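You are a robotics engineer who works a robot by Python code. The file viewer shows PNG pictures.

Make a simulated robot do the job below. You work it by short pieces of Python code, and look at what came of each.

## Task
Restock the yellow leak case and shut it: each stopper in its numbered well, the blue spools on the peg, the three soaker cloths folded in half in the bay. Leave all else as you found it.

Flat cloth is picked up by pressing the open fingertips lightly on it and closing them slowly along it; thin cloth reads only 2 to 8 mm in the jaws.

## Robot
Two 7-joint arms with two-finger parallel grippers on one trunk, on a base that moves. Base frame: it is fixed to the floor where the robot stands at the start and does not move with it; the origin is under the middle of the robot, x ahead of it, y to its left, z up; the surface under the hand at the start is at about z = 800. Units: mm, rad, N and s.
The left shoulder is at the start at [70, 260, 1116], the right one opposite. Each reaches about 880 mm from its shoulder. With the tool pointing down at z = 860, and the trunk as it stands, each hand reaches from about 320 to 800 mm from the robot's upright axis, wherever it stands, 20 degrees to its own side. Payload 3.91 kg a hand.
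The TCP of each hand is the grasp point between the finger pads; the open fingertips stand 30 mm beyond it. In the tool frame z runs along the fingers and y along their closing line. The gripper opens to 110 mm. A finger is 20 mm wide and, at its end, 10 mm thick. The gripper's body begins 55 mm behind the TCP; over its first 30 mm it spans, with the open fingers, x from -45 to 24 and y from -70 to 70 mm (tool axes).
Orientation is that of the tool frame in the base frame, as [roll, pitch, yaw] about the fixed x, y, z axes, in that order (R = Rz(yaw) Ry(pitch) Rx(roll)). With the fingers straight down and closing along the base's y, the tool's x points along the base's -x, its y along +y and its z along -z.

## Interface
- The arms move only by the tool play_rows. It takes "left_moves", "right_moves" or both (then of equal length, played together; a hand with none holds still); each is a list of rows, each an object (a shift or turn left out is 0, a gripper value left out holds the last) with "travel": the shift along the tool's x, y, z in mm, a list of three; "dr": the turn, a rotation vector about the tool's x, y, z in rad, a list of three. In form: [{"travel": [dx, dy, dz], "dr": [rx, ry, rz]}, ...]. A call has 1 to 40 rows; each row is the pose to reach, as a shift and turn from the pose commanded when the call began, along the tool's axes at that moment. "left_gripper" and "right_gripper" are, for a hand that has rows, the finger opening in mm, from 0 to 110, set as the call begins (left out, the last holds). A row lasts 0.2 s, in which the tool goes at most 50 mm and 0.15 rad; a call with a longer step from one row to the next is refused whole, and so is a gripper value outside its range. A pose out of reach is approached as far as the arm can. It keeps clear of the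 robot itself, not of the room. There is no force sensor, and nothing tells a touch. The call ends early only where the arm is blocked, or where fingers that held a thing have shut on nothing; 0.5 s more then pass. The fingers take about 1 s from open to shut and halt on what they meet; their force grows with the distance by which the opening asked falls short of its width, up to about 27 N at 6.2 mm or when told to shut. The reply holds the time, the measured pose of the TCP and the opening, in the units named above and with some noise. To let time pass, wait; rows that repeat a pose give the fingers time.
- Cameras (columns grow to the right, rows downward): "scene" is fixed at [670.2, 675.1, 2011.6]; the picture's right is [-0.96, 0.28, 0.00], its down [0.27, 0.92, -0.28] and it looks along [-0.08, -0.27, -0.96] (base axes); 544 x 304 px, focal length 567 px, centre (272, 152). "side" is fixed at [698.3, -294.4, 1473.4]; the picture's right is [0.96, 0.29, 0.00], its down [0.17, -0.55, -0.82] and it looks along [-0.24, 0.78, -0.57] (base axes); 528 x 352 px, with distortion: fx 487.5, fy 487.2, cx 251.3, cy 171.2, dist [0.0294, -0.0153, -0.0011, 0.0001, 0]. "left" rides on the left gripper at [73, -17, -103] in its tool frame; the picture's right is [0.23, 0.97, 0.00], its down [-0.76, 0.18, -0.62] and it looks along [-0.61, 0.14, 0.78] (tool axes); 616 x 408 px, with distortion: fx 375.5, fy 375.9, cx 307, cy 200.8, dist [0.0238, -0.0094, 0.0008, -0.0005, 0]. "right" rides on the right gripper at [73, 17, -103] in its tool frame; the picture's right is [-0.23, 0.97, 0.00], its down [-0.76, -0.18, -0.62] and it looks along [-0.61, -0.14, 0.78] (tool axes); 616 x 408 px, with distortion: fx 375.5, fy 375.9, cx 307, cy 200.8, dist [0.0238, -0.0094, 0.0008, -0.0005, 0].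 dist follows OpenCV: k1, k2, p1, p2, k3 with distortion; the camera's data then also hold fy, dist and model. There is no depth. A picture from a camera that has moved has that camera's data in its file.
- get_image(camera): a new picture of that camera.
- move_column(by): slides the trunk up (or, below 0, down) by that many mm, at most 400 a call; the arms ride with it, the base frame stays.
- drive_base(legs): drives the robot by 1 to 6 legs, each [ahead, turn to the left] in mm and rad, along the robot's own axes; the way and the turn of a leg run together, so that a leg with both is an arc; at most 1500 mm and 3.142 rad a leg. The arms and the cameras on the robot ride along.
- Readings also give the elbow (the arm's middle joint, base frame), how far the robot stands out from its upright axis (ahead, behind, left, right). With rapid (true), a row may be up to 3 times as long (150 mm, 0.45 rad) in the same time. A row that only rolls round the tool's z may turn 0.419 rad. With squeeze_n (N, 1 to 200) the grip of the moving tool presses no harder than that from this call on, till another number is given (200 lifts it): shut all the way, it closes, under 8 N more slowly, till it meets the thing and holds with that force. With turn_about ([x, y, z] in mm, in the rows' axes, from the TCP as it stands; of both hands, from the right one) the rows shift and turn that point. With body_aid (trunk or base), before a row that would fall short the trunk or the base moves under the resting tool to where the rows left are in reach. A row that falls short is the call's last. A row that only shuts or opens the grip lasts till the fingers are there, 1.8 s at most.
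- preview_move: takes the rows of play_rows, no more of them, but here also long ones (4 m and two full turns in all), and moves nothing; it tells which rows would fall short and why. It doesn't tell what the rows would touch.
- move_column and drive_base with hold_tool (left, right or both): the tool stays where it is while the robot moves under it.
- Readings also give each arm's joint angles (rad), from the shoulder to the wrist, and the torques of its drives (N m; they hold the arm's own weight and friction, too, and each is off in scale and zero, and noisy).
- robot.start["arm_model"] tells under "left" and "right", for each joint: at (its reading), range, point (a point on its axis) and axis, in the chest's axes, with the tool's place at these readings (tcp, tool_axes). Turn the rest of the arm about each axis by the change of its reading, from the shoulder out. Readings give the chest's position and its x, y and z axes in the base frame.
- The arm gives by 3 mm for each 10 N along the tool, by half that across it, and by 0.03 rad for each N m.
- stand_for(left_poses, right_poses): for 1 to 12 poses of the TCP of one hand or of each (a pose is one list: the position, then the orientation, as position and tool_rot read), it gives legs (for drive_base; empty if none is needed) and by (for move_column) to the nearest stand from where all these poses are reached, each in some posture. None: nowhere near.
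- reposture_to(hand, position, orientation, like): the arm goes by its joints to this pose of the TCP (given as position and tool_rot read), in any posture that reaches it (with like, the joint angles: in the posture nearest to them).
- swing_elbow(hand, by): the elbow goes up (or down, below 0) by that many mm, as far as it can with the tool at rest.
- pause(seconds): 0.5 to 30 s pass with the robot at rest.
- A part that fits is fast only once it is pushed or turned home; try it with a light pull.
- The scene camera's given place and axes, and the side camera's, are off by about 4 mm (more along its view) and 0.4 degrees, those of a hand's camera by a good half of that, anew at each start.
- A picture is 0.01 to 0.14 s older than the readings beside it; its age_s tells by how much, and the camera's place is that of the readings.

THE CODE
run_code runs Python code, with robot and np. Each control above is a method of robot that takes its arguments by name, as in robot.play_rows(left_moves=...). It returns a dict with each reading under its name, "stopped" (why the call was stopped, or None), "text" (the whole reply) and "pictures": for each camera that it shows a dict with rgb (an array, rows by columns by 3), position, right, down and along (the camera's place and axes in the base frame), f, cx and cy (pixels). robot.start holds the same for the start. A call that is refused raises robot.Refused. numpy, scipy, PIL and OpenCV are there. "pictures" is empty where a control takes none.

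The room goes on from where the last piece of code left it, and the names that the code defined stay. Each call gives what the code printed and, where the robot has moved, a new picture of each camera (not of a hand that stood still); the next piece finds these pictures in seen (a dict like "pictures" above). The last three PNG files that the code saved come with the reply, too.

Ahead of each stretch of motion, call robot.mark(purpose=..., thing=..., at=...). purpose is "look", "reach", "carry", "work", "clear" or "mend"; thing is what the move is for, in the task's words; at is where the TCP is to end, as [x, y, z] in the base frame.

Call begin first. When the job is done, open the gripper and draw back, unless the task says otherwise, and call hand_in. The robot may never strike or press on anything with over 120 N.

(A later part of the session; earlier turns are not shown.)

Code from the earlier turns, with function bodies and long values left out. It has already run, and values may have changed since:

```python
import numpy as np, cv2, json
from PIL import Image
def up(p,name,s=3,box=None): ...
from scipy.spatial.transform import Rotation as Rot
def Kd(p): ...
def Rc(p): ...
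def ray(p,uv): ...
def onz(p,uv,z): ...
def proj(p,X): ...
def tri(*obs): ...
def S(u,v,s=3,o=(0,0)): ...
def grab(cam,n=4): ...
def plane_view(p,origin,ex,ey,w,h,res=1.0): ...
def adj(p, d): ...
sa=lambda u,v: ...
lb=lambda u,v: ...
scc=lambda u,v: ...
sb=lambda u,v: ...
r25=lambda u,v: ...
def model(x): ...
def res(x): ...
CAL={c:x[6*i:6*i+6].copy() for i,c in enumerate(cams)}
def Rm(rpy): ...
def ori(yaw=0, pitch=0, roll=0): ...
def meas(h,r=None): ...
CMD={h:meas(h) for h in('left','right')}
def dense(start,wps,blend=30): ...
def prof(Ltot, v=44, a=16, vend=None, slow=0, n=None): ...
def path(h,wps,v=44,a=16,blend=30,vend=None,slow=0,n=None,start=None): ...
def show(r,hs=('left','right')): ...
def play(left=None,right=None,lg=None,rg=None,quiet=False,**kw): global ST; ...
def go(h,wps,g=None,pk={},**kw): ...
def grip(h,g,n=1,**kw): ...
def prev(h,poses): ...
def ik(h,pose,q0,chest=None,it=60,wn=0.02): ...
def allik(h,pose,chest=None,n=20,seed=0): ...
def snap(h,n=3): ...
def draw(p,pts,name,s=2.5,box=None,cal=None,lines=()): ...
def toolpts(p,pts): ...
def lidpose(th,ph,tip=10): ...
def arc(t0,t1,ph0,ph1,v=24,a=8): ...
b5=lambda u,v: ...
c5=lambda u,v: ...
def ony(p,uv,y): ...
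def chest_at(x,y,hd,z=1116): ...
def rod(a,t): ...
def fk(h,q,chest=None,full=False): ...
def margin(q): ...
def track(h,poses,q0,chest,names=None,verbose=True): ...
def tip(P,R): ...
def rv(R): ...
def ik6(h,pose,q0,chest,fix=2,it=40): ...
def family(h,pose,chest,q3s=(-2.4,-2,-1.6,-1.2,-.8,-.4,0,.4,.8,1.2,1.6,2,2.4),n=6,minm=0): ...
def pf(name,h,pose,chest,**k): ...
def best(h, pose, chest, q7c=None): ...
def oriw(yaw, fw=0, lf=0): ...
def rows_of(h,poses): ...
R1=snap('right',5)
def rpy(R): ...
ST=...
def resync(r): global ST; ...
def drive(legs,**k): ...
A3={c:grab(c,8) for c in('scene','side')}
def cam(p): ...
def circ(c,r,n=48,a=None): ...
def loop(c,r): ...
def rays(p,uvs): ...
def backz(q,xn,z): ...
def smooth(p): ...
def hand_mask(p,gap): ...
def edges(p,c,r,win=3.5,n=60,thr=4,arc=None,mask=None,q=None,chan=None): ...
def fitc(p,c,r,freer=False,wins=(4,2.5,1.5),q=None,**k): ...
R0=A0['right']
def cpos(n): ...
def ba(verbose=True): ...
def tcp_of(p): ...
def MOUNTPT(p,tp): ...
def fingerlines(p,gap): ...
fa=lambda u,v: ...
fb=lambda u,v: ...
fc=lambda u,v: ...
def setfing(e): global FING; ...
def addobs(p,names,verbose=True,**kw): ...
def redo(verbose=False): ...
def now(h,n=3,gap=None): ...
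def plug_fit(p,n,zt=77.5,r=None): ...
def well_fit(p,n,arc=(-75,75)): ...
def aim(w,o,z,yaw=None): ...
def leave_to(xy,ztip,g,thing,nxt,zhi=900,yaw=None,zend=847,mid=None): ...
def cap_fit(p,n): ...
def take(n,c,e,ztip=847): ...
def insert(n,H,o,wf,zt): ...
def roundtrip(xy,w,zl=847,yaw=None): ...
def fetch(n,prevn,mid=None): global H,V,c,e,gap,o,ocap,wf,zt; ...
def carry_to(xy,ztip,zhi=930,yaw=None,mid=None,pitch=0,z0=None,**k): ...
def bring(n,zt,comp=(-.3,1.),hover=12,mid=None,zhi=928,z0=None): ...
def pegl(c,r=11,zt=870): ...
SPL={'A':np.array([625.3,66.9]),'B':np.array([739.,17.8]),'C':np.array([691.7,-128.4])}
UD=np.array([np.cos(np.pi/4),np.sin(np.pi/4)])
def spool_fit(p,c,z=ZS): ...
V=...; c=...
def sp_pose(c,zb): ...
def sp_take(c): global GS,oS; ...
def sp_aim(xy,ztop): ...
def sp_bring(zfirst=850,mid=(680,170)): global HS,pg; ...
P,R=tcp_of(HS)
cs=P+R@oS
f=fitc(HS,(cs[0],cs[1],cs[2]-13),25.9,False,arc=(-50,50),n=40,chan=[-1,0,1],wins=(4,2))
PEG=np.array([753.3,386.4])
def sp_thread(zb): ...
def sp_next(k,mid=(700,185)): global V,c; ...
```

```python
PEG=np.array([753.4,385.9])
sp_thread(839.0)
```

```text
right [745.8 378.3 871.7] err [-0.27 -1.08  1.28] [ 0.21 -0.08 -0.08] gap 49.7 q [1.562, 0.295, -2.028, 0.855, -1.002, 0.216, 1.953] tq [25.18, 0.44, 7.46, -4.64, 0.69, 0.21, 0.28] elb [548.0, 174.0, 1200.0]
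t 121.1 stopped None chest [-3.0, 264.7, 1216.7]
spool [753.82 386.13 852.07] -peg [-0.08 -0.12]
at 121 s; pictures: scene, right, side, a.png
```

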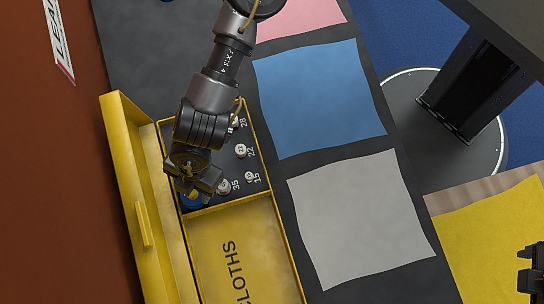

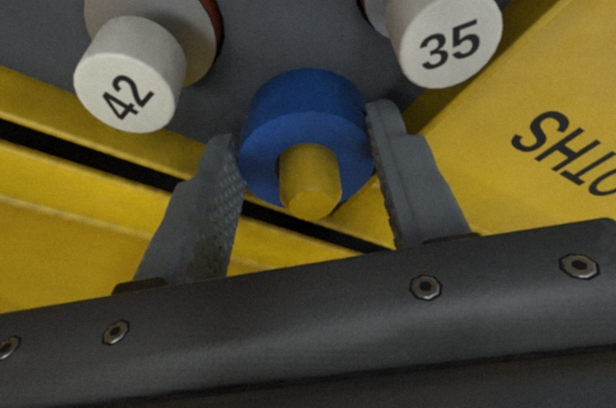

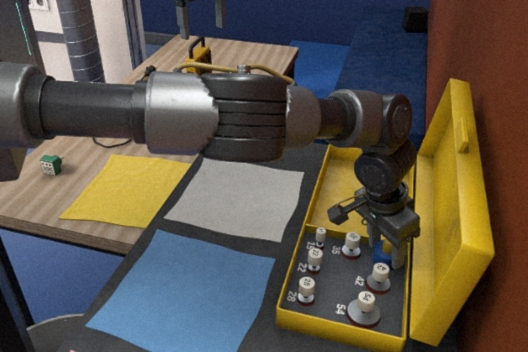

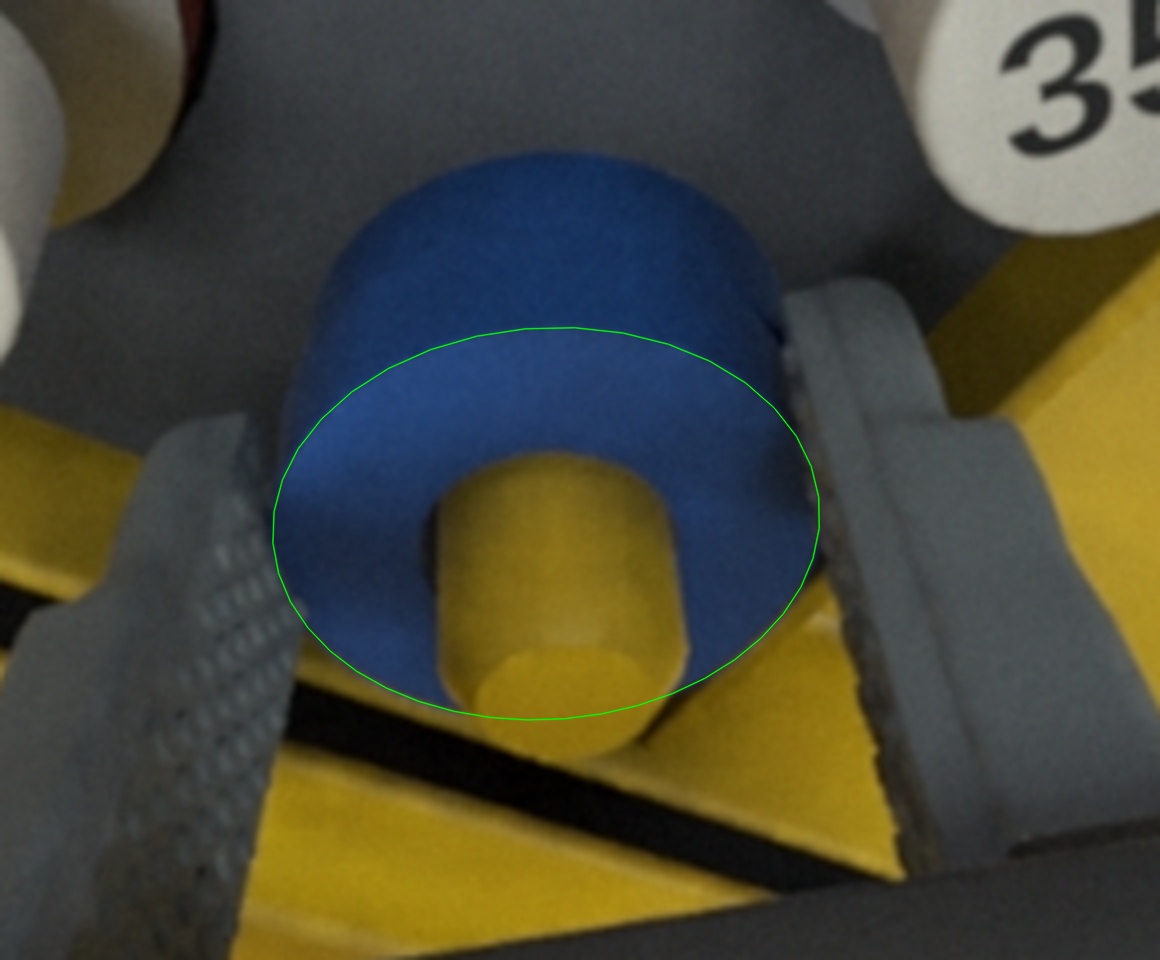

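```python
PEG=np.array([753.3,386.2])
if sp_next('C'):
    gap=sp_take(c)
    if 47<gap<55: sp_bring(zfirst=840,mid=(705,170))
```

```text
right [ 684.1 -137.2  857.5] err [ 0.35 -0.85  0.76] [ 0.29 -0.    0.05] gap 55.7 q [1.667, 1.438, -2.091, 1.358, -0.956, 0.173, 1.25] tq [9.75, -0.79, 9.91, -3.13, 0.51, 0.14, 0.33] elb [429.0, -219.0, 1209.0]
t 125.6 stopped None chest [-2.9, 264.5, 1216.5]
spool [ 691.74 -127.99  813.  ] 60 0.09
right [ 683.6 -136.   833. ] err [-0.29 -0.77  0.76] [ 0.37  0.08 -0.04] gap 50.6 q [1.587, 1.412, -2.103, 1.335, -0.862, 0.188, 1.271] tq [9.25, -0.12, 9.23, -3.67, 0.49, 0.26, 0.28] elb [436.0, -213.0, 1202.0]
t 128.4 stopped None chest [-2.8, 264.6, 1216.5]
spool [ 691.37 -128.03  813.  ] 60 0.13
spool top centre in tool [-6.54 -0.06 21.84] tip z 803.6415100796324
right [746.1 377.7 913.8] err [ 0.07 -1.21  0.8 ] [ 0.29 -0.   -0.06] gap 50.6 q [1.632, 0.321, -1.976, 0.906, -1.089, 0.211, 1.948] tq [25.69, 0.98, 8.59, -4.16, 0.63, 0.05, 0.34] elb [550.0, 165.0, 1225.0]
t 132.1 stopped None chest [-2.5, 264.6, 1214.1]
spool [754.03 385.61 893.81] 60 0.15
slip [0.01 0.  ] spool top [754.02 385.61 893.81]
at 132 s; pictures: scene, right, side, a.png
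```

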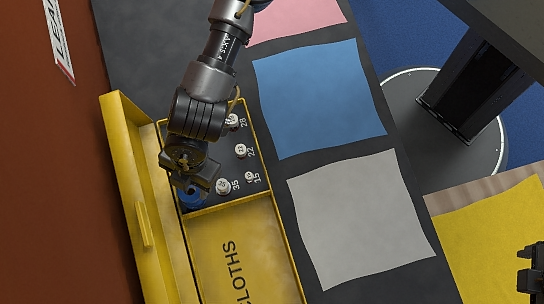

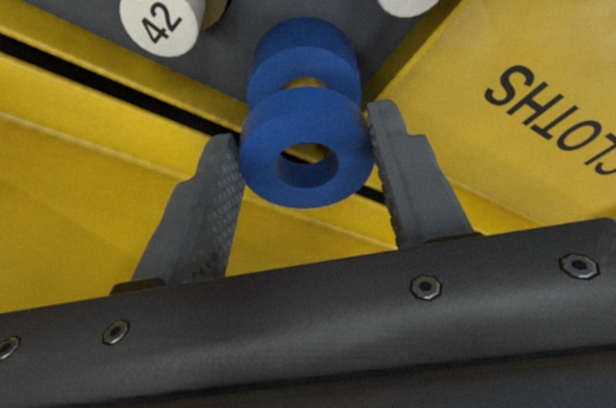

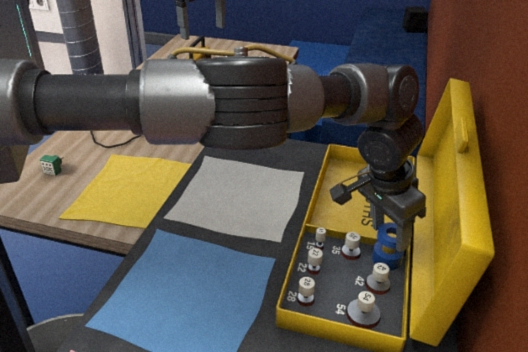

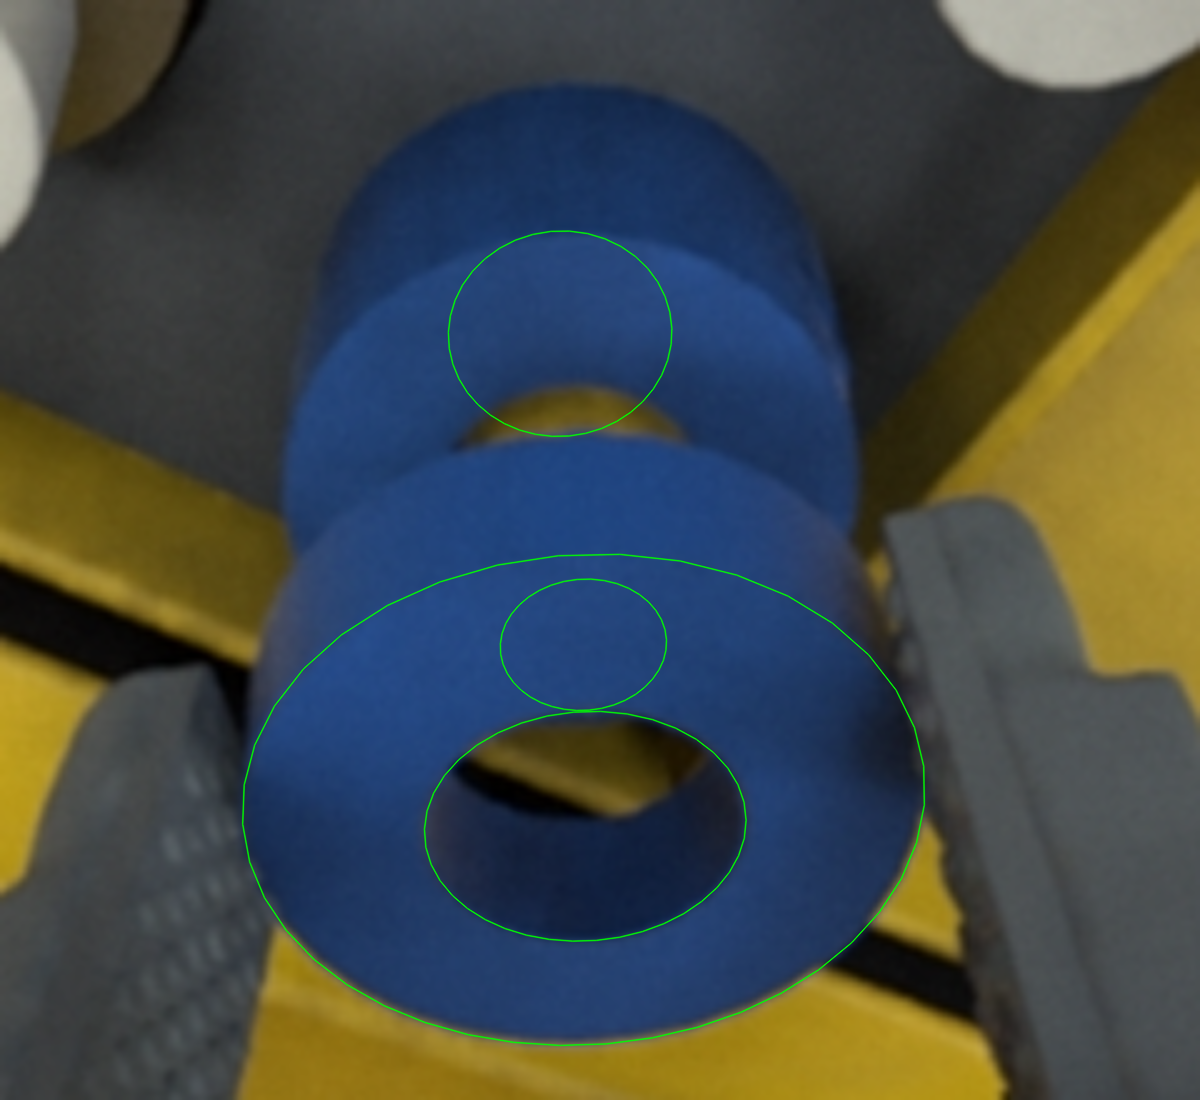

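```python
sp_thread(853.0)
def top(p,z=801.5,res=1.,x1=850,y1=780,W=1000,Hh=600):
    return plane_view(cam(p),[x1,y1,z],[0,-1,0],[-1,0,0],W,Hh,res)
def gridim(im,x1=850,y1=780,res=1.,step=50):
    im=im.copy()
    for y in range(int(np.ceil((y1-im.shape[1]*res)/step))*step,int(y1)+1,step):
        u=int((y1-y)/res);cv2.line(im,(u,0),(u,8),(255,255,255),1);cv2.putText(im,str(y),(u-12,20),0,.35,(255,255,255),1)
    for x_ in range(int(np.ceil((x1-im.shape[0]*res)/step))*step,int(x1)+1,step):
        v=int((x1-x_)/res);cv2.line(im,(0,v),(8,v),(255,255,255),1);cv2.putText(im,str(x_),(10,v+4),0,.35,(255,255,255),1)
    return im
Image.fromarray(gridim(top(A3['scene'],res=.7),res=.7)).save('b.png')
a=top(R0,res=.7,x1=650,y1=200,W=450,Hh=420);b=top(R1,res=.7,x1=650,y1=200,W=450,Hh=420)
Image.fromarray(np.hstack([gridim(a,650,200,.7),gridim(b,650,200,.7)])).save('c.png')
```

```text
right [745.9 379.6 886.2] err [ 0.09 -0.25  1.  ] [ 0.29 -0.    0.05] gap 50.6 q [1.588, 0.3, -2.021, 0.873, -1.023, 0.222, 1.958] tq [25.69, 0.93, 7.7, -4.82, 0.6, 0.15, 0.28] elb [549.0, 172.0, 1210.0]
t 133.3 stopped None chest [-2.9, 264.8, 1216.8]
spool [753.87 387.52 866.25] -peg [0.07 0.97]
at 133 s; pictures: scene, right, side, a.png, b.png, c.png
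```

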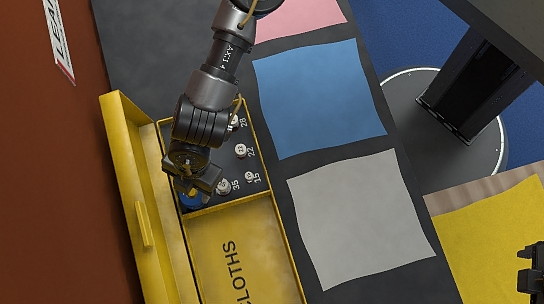

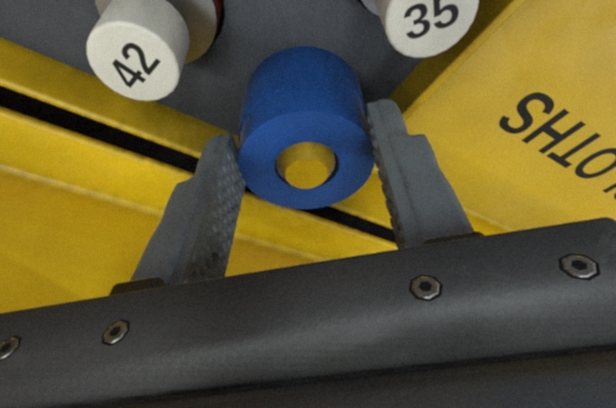

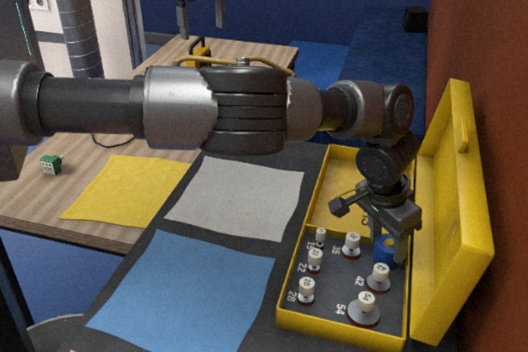

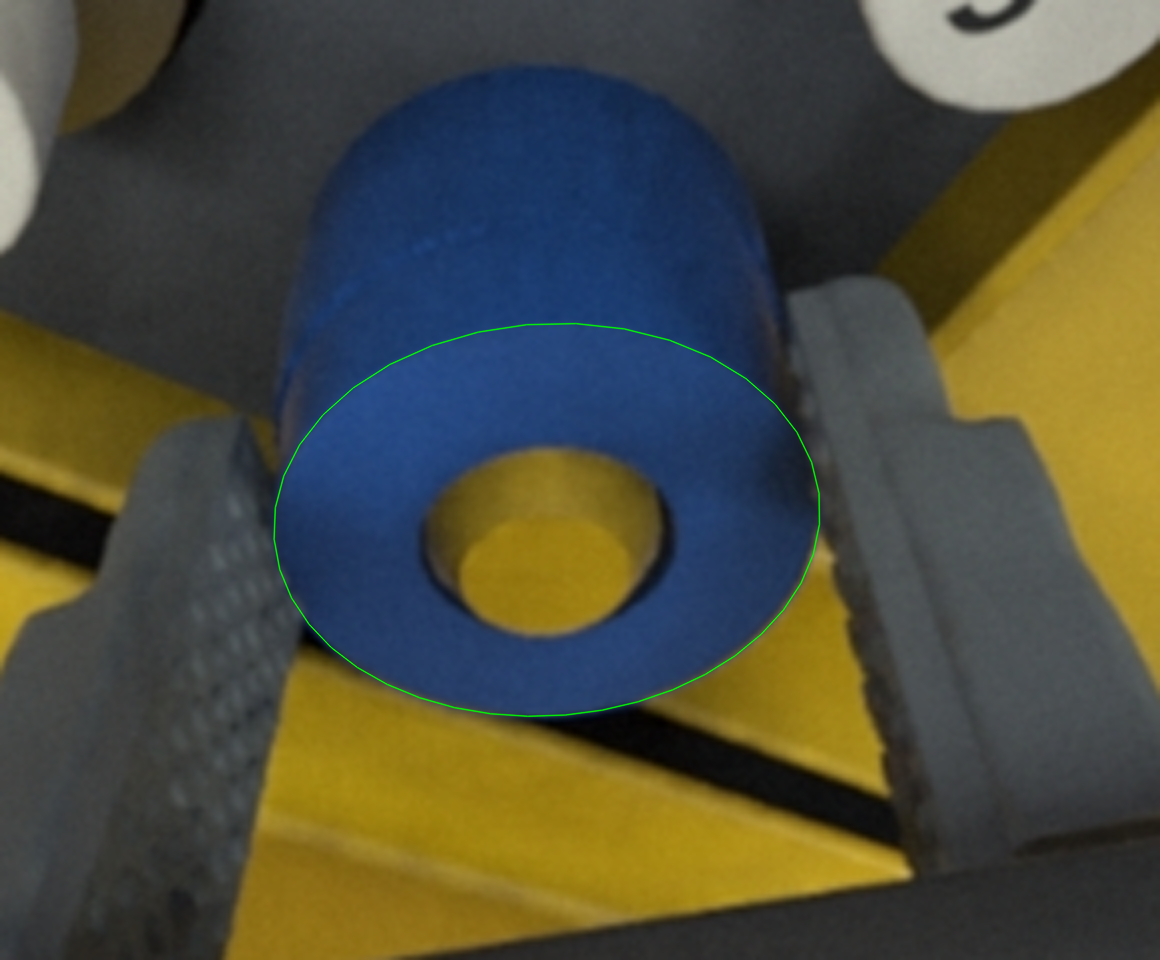

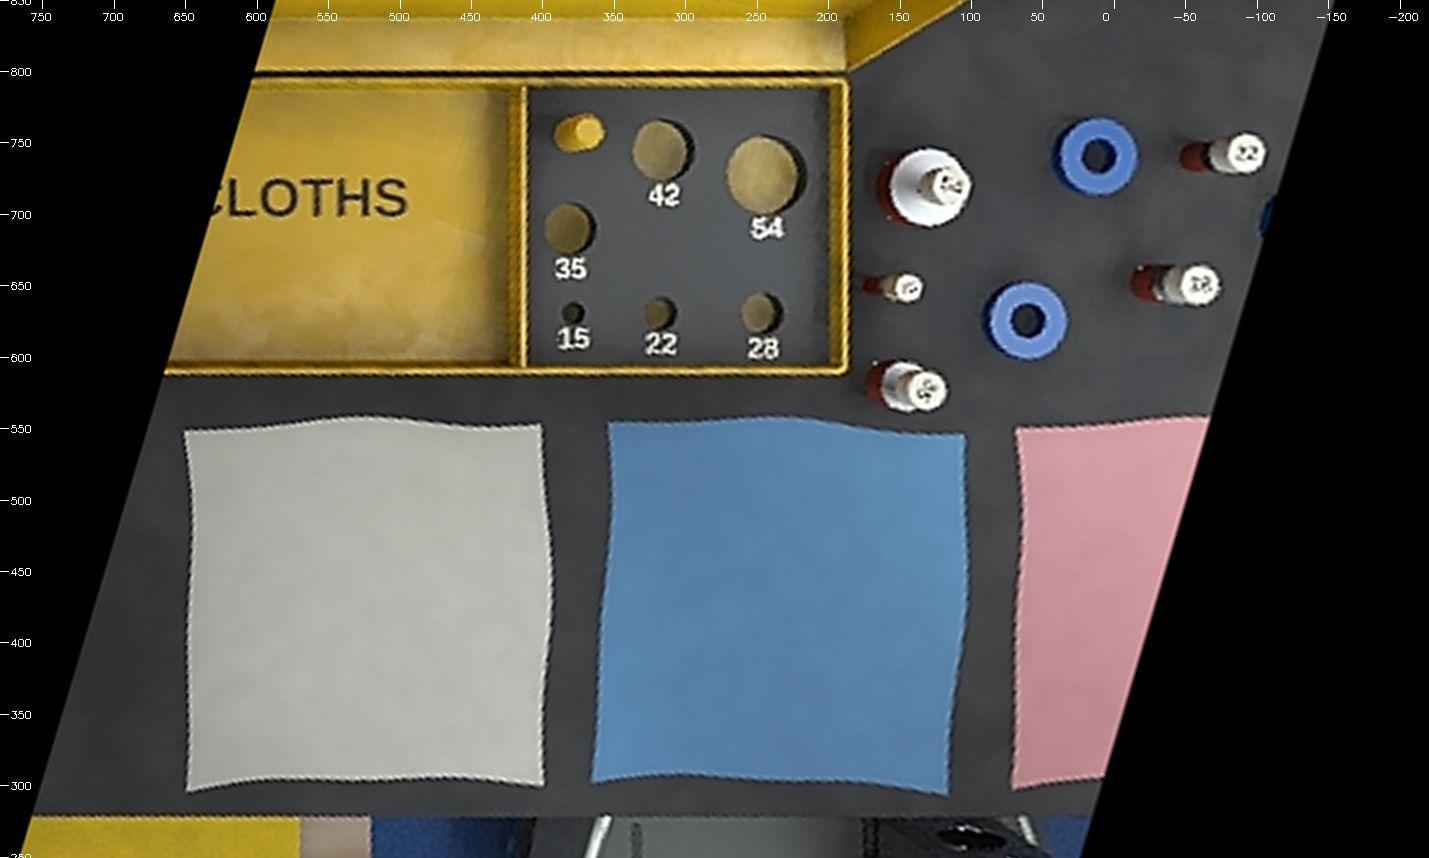

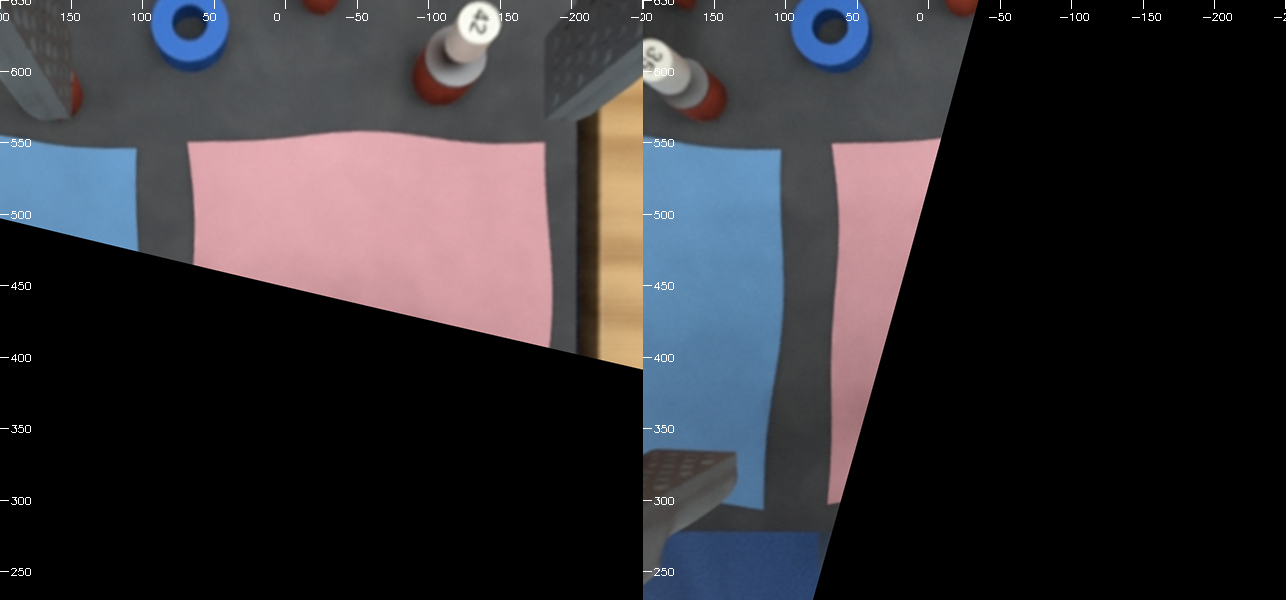

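```python
def solve_fam(h,pose,ch,q7):
    bm=-9;bq=None
    for q3 in(-2.45,-2.2,-1.9,-1.6):
        q,ok=ik6(h,pose,[1.7,.3,q3,1.2,-.9,.1,q7],ch)
        if ok:
            m=min(margin(q),(q[3]-.25)/2)
            if m>bm:bm,bq=m,q
    return bm,bq
YB=(667,471)
for z in(1130,1216):
  for hd in(16,20,24,28):
    ch=chest_at(-3,265,hd,z);s=''
    for k,X,Z,fw,ys in[('hi',740,965,42,YB),('touch',750,905,42,YB),('mid',705,850,32,YB),('lo',655,813,22,YB),('white',427,800,0,(621,424)),('whiteup',427,960,0,(621,424))]:
        m,q=solve_fam('left',tip((X,ys[0],Z),oriw(-90,fw)),ch,.8);m2,q2=solve_fam('right',tip((X,ys[1],Z),oriw(90,fw)),ch,1.5);s+=' %s %.2f/%.2f'%(k,m,m2)
    print(z,hd,s)
for z in(1130,1216):
  for hd,ys in((20,(330,131)),(10,(330,131)),(0,(330,131)),(-15,(40,-158)),(-22,(40,-158)),(-30,(40,-158))):
    ch=chest_at(-3,265,hd,z);s=''
    for Z in(800,960):
        m,q=solve_fam('left',tip((426,ys[0],Z),oriw(-90,0)),ch,1.8);m2,q2=solve_fam('right',tip((426,ys[1],Z),oriw(90,0)),ch,1.5);s+=' %.2f/%.2f'%(m,m2)
    print(z,hd,ys,s)
```

```text
1130 16  hi 0.38/0.12 touch 0.37/0.12 mid 0.37/0.11 lo 0.39/0.11 white 0.37/0.25 whiteup 0.37/0.31
1130 20  hi 0.34/0.19 touch 0.29/0.23 mid 0.32/0.23 lo 0.35/0.20 white 0.37/0.28 whiteup 0.37/0.33
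1130 24  hi 0.25/0.30 touch 0.19/0.30 mid 0.22/0.30 lo 0.26/0.31 white 0.37/0.36 whiteup 0.37/0.37
1130 28  hi 0.12/0.27 touch 0.04/0.32 mid 0.12/0.34 lo 0.12/0.37 white 0.37/0.37 whiteup 0.37/0.37
1216 16  hi 0.38/0.15 touch 0.32/0.09 mid 0.33/0.05 lo 0.35/0.03 white 0.37/0.22 whiteup 0.37/0.29
1216 20  hi 0.33/0.24 touch 0.24/0.20 mid 0.25/0.20 lo 0.27/0.20 white 0.37/0.28 whiteup 0.37/0.29
1216 24  hi 0.24/0.30 touch 0.12/0.29 mid 0.12/0.29 lo 0.14/0.29 white 0.37/0.36 whiteup 0.37/0.37
1216 28  hi 0.12/0.33 touch -9.00/0.37 mid -9.00/0.37 lo -9.00/0.37 white 0.37/0.37 whiteup 0.37/0.37
1130 20 (330, 131)  0.15/0.08 0.18/0.03
1130 10 (330, 131)  0.25/0.25 0.37/0.19
1130 0 (330, 131)  0.37/0.37 0.37/0.37
1130 -15 (40, -158)  0.09/0.37 0.10/0.25
1130 -22 (40, -158)  0.23/0.37 0.26/0.31
1130 -30 (40, -158)  0.34/0.37 0.36/0.36
1216 20 (330, 131)  0.15/0.23 0.16/0.02
1216 10 (330, 131)  0.25/0.37 0.32/0.19
1216 0 (330, 131)  0.37/0.37 0.37/0.36
1216 -15 (40, -158)  0.07/0.37 0.10/0.33
1216 -22 (40, -158)  0.22/0.37 0.26/0.37
1216 -30 (40, -158)  0.33/0.37 0.35/0.37
at 133 s; pictures: none, as the robot has not moved
```

```python
def both(lw,rw,lg=None,rg=None,check=True,pk={},**kw):
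    nl=len(path('left',lw,**kw));nr=len(path('right',rw,**kw));n=max(nl,nr)
    lp=path('left',lw,n=n,**kw);rp=path('right',rw,n=n,**kw)
    if check:
        t=robot.preview_move(left_moves=rows_of('left',lp[:40]),right_moves=rows_of('right',rp[:40]))
        if 'fall short' in t['text'] or 'every row' not in t['text']: print('PREVIEW',t['text']);return None
    return play(left=lp,right=rp,lg=lg,rg=rg,**pk)
def prerot(pose,deg):
    c=np.array([*ST['chest position'][:2],0]);Z=Rot.from_euler('z',deg,degrees=True).as_matrix()
    return (c+Z@(pose[0]-c),Z@pose[1])
RL,RRt=ori(-90),ori(90)
CL={'white':(np.array([426.,621]),np.array([428.,422])),'blue':(np.array([431.,330]),np.array([422.,131])),'pink':(np.array([425.,40]),np.array([425.,-159]))}
hd=np.degrees(ST['robot x, y, heading'][2]);dt=21-hd;print(hd)
p,R=CMD['right']
robot.mark(purpose='clear',thing='blue spool',at=[float(p[0]),float(p[1]),925.])
grip('right',60,quiet=True)
robot.mark(purpose='reach',thing='white soaker cloth',at=[427.,521.,830.])
a,b=CL['white']
r=both([prerot(tip((*a,850),RL),-dt)],[(np.r_[p[:2]-6*UD,932],R),tip((560,445,900),ori(72,3)),prerot(tip((*b,850),RRt),-dt)],lg=60,blend=22)
if r and not r['stopped']:
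    r=drive([[0,np.radians(dt)]]);show(r)
```

```text
28.590593977028078
left [375.8 673.9 880.4] err [ 0.61 -0.62  0.4 ] [-0.04  0.32 -0.02] gap 61.1 q [1.761, 0.323, -2.187, 1.695, -1.002, 0.119, 0.983] tq [20.31, 0.26, 5.7, -0.7, 0.0, 0.1, 0.09] elb [207.0, 785.0, 1269.0]
right [402.7 476.6 880.9] err [-0.76 -0.93  0.9 ] [-0.09 -0.22  0.13] gap 60.6 q [1.639, -0.012, -1.934, 1.686, -1.204, 0.023, 2.056] tq [20.19, 1.33, 10.21, -3.02, 0.2, 0.23, 0.34] elb [499.0, 280.0, 1231.0]
t 136.7 stopped None chest [-3.0, 264.9, 1216.7]
[-6.4, 264.4, 0.364] None 138.1 [-2.2, 263.7, 1216.7]
left [426.6 619.7 880.4] err [0. 0. 0.] [0. 0. 0.] gap 61.1 q [1.761, 0.326, -2.187, 1.702, -1.0, 0.11, 0.984] tq [19.67, 1.71, 5.88, -0.81, -0.23, 0.23, 0.1] elb [273.0, 754.0, 1269.0]
right [427.8 420.7 880.8] err [0. 0. 0.] [0. 0. 0.] gap 60.6 q [1.637, -0.012, -1.932, 1.684, -1.206, 0.024, 2.054] tq [20.43, 1.45, 9.85, -2.75, 0.27, 0.12, 0.29] elb [496.0, 214.0, 1231.0]
t 138.1 stopped None chest [-2.2, 263.7, 1216.7]
at 138 s; pictures: scene, right, left, side
```

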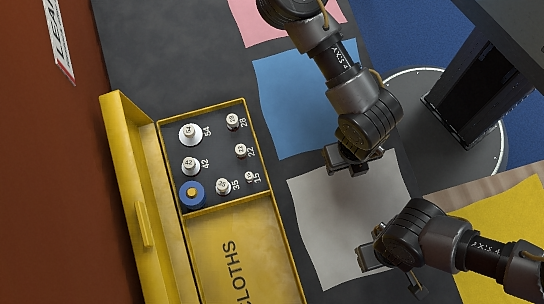

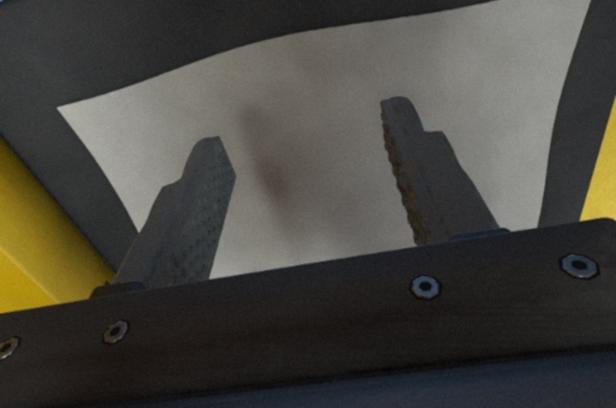

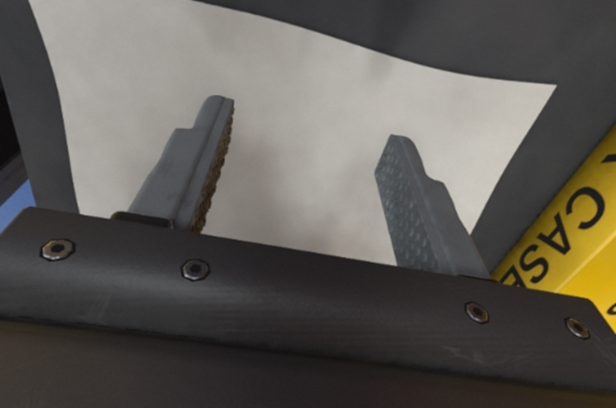

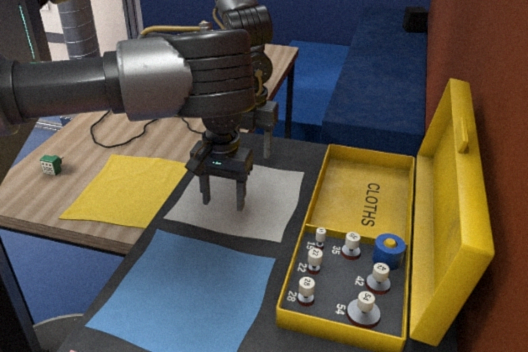

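```python
tq0={h:np.array(ST[h+'_joint torques']) for h in CMD}
r=both([tip((*a,800),RL)],[tip((*b,800),RRt)],v=18,a=9,vend=4,slow=6)
for h in CMD:
    p=now(h,2);print(h,'tip',tcp_of(p)[0]-[0,0,30])
```

```text
left [425.5 622.  831.6] err [-0.5  1.   1.6] [ 0.11 -0.09  0.01] gap 58.8 q [1.658, 0.309, -2.208, 1.627, -0.956, 0.051, 0.939] tq [17.69, 0.25, 4.3, 0.02, 0.05, 0.14, 0.15] elb [280.0, 750.0, 1231.0]
right [426.6 422.9 831.6] err [-1.4  0.9  1.6] [ 0.   -0.09  0.1 ] gap 57.8 q [1.541, -0.031, -1.984, 1.6, -1.161, -0.042, 1.995] tq [19.49, 0.68, 9.1, -2.68, 0.09, 0.08, 0.32] elb [493.0, 220.0, 1193.0]
t 139.9 stopped None chest [-3.7, 264.5, 1216.8]
left tip [426.46 621.85 801.99]
right tip [426.79 422.63 801.64]
at 140 s; pictures: scene, right, left, side
```

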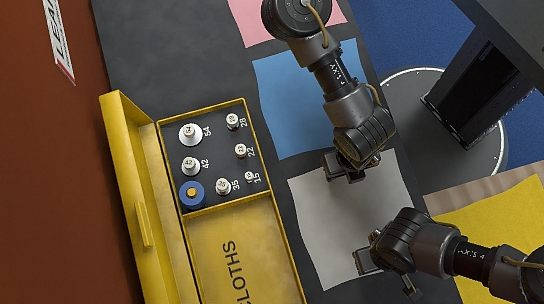

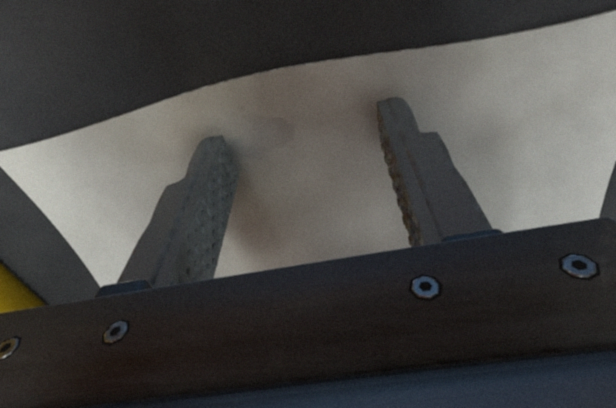

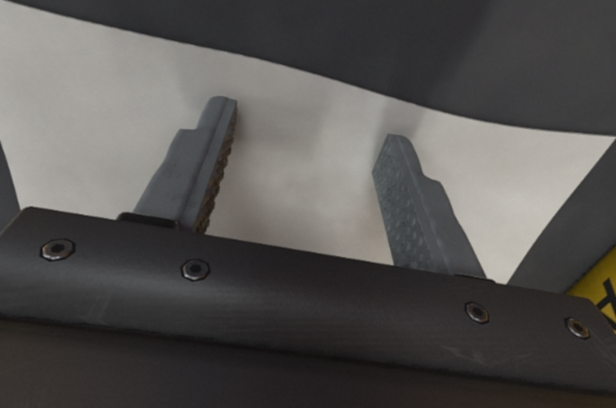

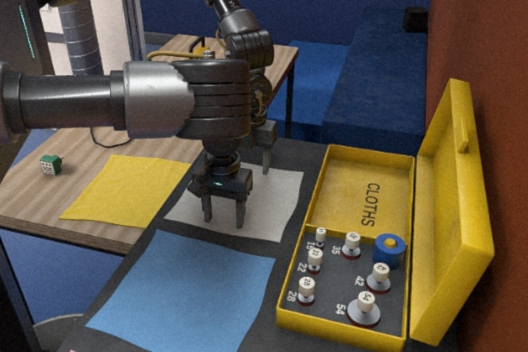

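```python
r=play(left=[CMD['left']],right=[CMD['right']],lg=0,rg=0,squeeze_n=7.5)
def views(name='a.png'):
    s=grab('side',3);c=grab('scene',3);l=grab('left',2);r_=grab('right',2)
    return s,c,l,r_
s_,c_,l_,r_=views()
up(s_,'a.png',6,(150,120,330,260))
```

```text
left [425.2 621.3 831.6] err [-0.8  0.3  1.6] [-0.29 -0.21  0.01] gap 2.5 q [1.656, 0.314, -2.203, 1.63, -0.956, 0.047, 0.937] tq [17.72, 0.3, 5.04, -0.08, 0.03, 0.0, 0.15] elb [279.0, 752.0, 1230.0]
right [427.5 423.2 831.8] err [-0.5  1.2  1.8] [ 0.29 -0.32 -0.07] gap 13.5 q [1.539, -0.026, -1.981, 1.606, -1.159, -0.051, 1.997] tq [18.95, 0.76, 8.52, -1.19, -0.25, 0.73, 0.36] elb [494.0, 218.0, 1193.0]
t 144.9 stopped None chest [-3.5, 264.7, 1216.7]
at 145 s; pictures: scene, right, left, side, a.png
```

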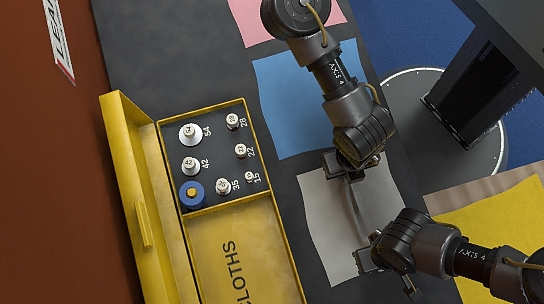

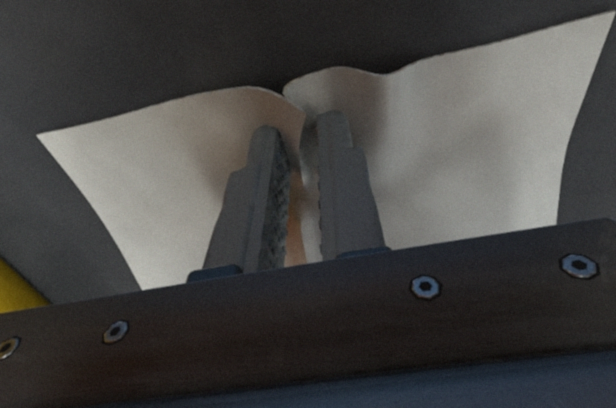

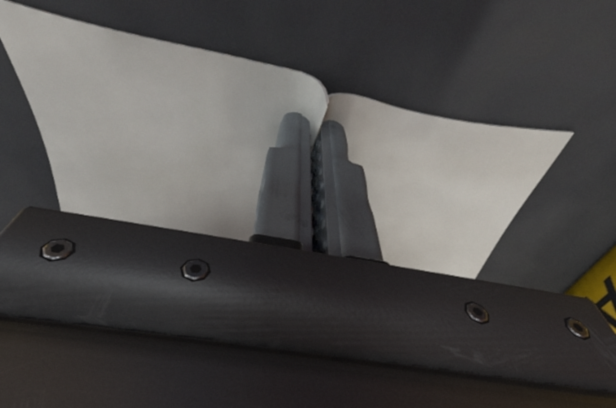

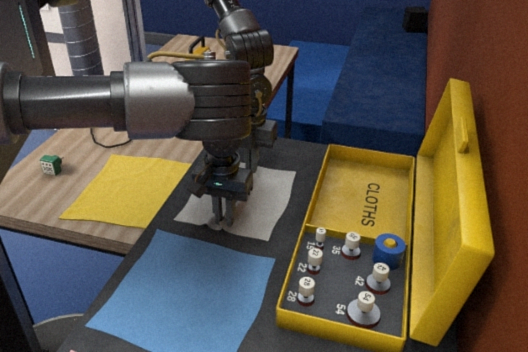

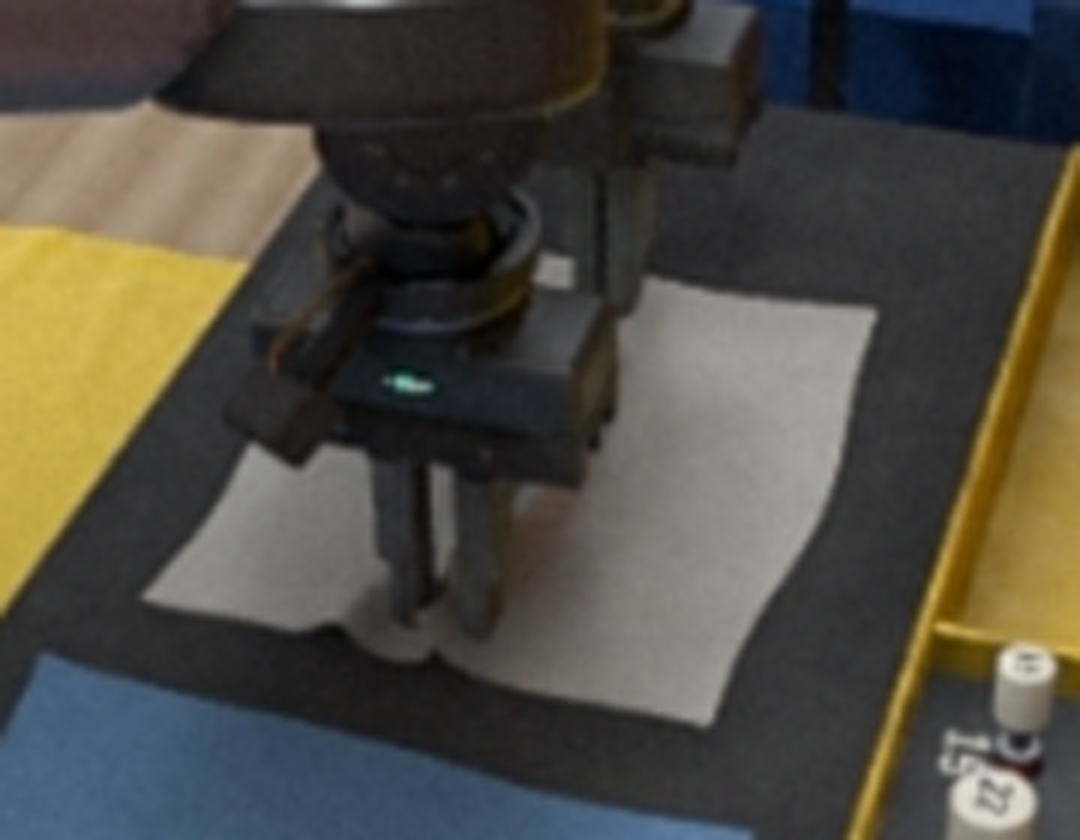

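```python
r=play(left=[CMD['left']],right=[CMD['right']],lg=0,rg=0,squeeze_n=200)
s_,c_,l_,r_=views()
up(np.hstack([l_['rgb'][30:270,160:460],r_['rgb'][30:270,160:460]]),'a.png',2.5)
```

```text
left [425.2 621.2 831.6] err [-0.8  0.2  1.6] [-0.23 -0.21  0.01] gap 2.5 q [1.656, 0.314, -2.203, 1.63, -0.956, 0.047, 0.937] tq [17.86, 0.56, 4.77, -0.38, 0.14, 0.1, 0.1] elb [279.0, 751.0, 1230.0]
right [427.2 423.4 831.8] err [-0.8  1.4  1.8] [ 0.29 -0.49  0.1 ] gap 8.1 q [1.539, -0.028, -1.981, 1.606, -1.161, -0.054, 1.997] tq [17.92, 1.2, 7.92, -1.63, -0.18, 0.57, 0.35] elb [493.0, 219.0, 1193.0]
t 145.8 stopped None chest [-3.6, 264.7, 1216.7]
at 146 s; pictures: scene, right, side, a.png
```

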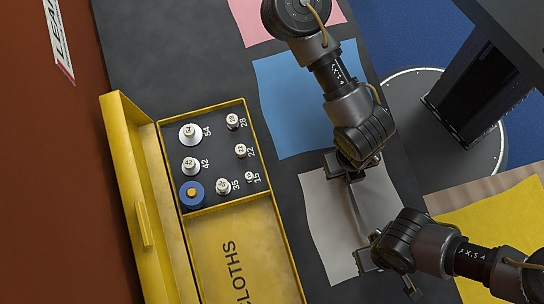

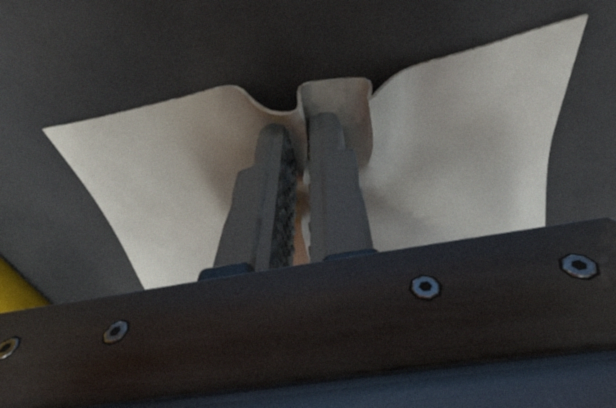

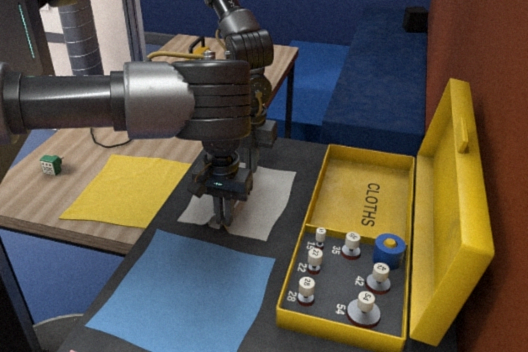

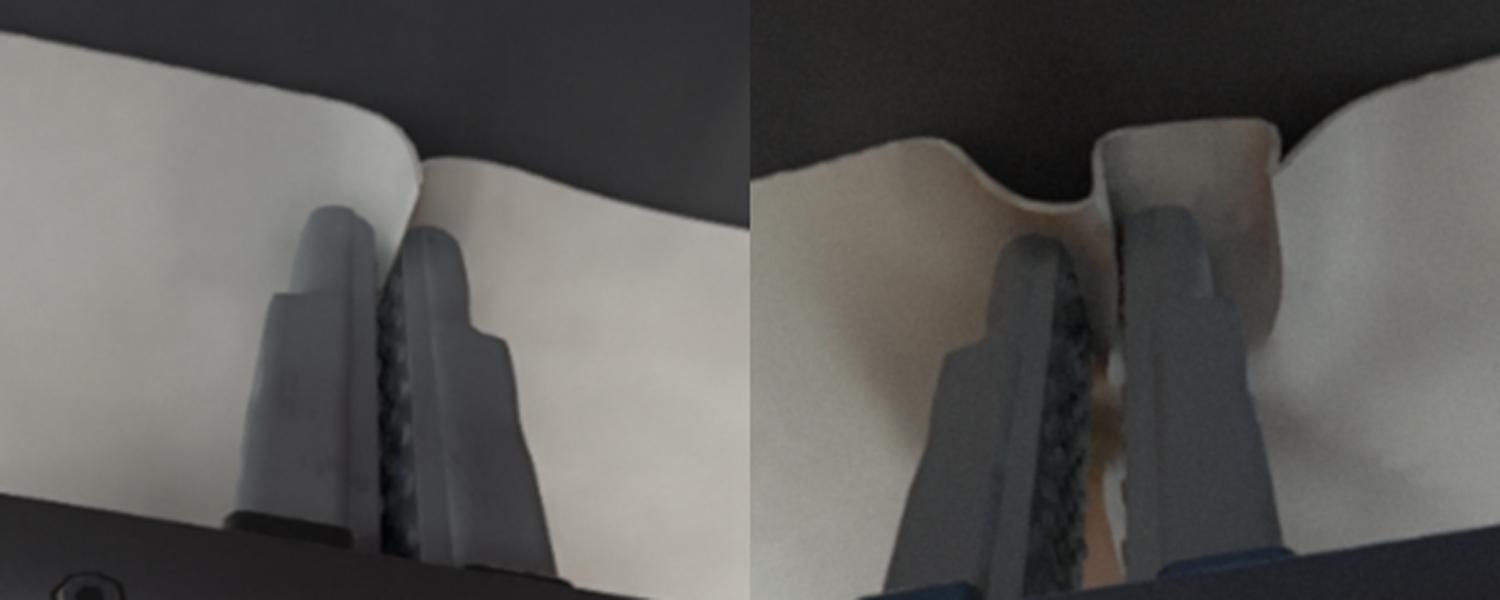

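```python
robot.mark(purpose='carry',thing='white soaker cloth',at=[655.,569.,843.])
r=both([tip((*a,850),RL),tip((a[0]+25,a[1]+6,965),RL)],[tip((*b,850),RRt),tip((b[0]+25,b[1]+6,965),RRt)],v=24,a=5)
s_,c_,l_,r_=views()
up(s_,'a.png',6,(150,60,350,260))
up(np.hstack([l_['rgb'][0:300,110:510],r_['rgb'][0:300,110:510]]),'b.png',2)
```

```text
left [450.4 628.1 994.5] err [-0.6  1.1 -0.5] [-0.23 -0.21  0.01] gap 2.5 q [1.965, 0.328, -2.122, 1.669, -1.114, 0.332, 0.944] tq [19.02, 0.02, 6.02, -2.02, -0.07, 0.06, 0.1] elb [256.0, 747.0, 1344.0]
right [452.  428.8 995. ] err [-1.   0.8  0. ] [ 0.11 -0.32 -0.01] gap 3.0 q [1.878, 0.014, -1.869, 1.686, -1.244, 0.265, 2.039] tq [20.17, 3.15, 9.64, -4.54, 0.13, 0.13, 0.34] elb [487.0, 200.0, 1323.0]
t 148.6 stopped None chest [-2.8, 264.8, 1217.5]
at 149 s; pictures: scene, right, left, side, a.png, b.png
```

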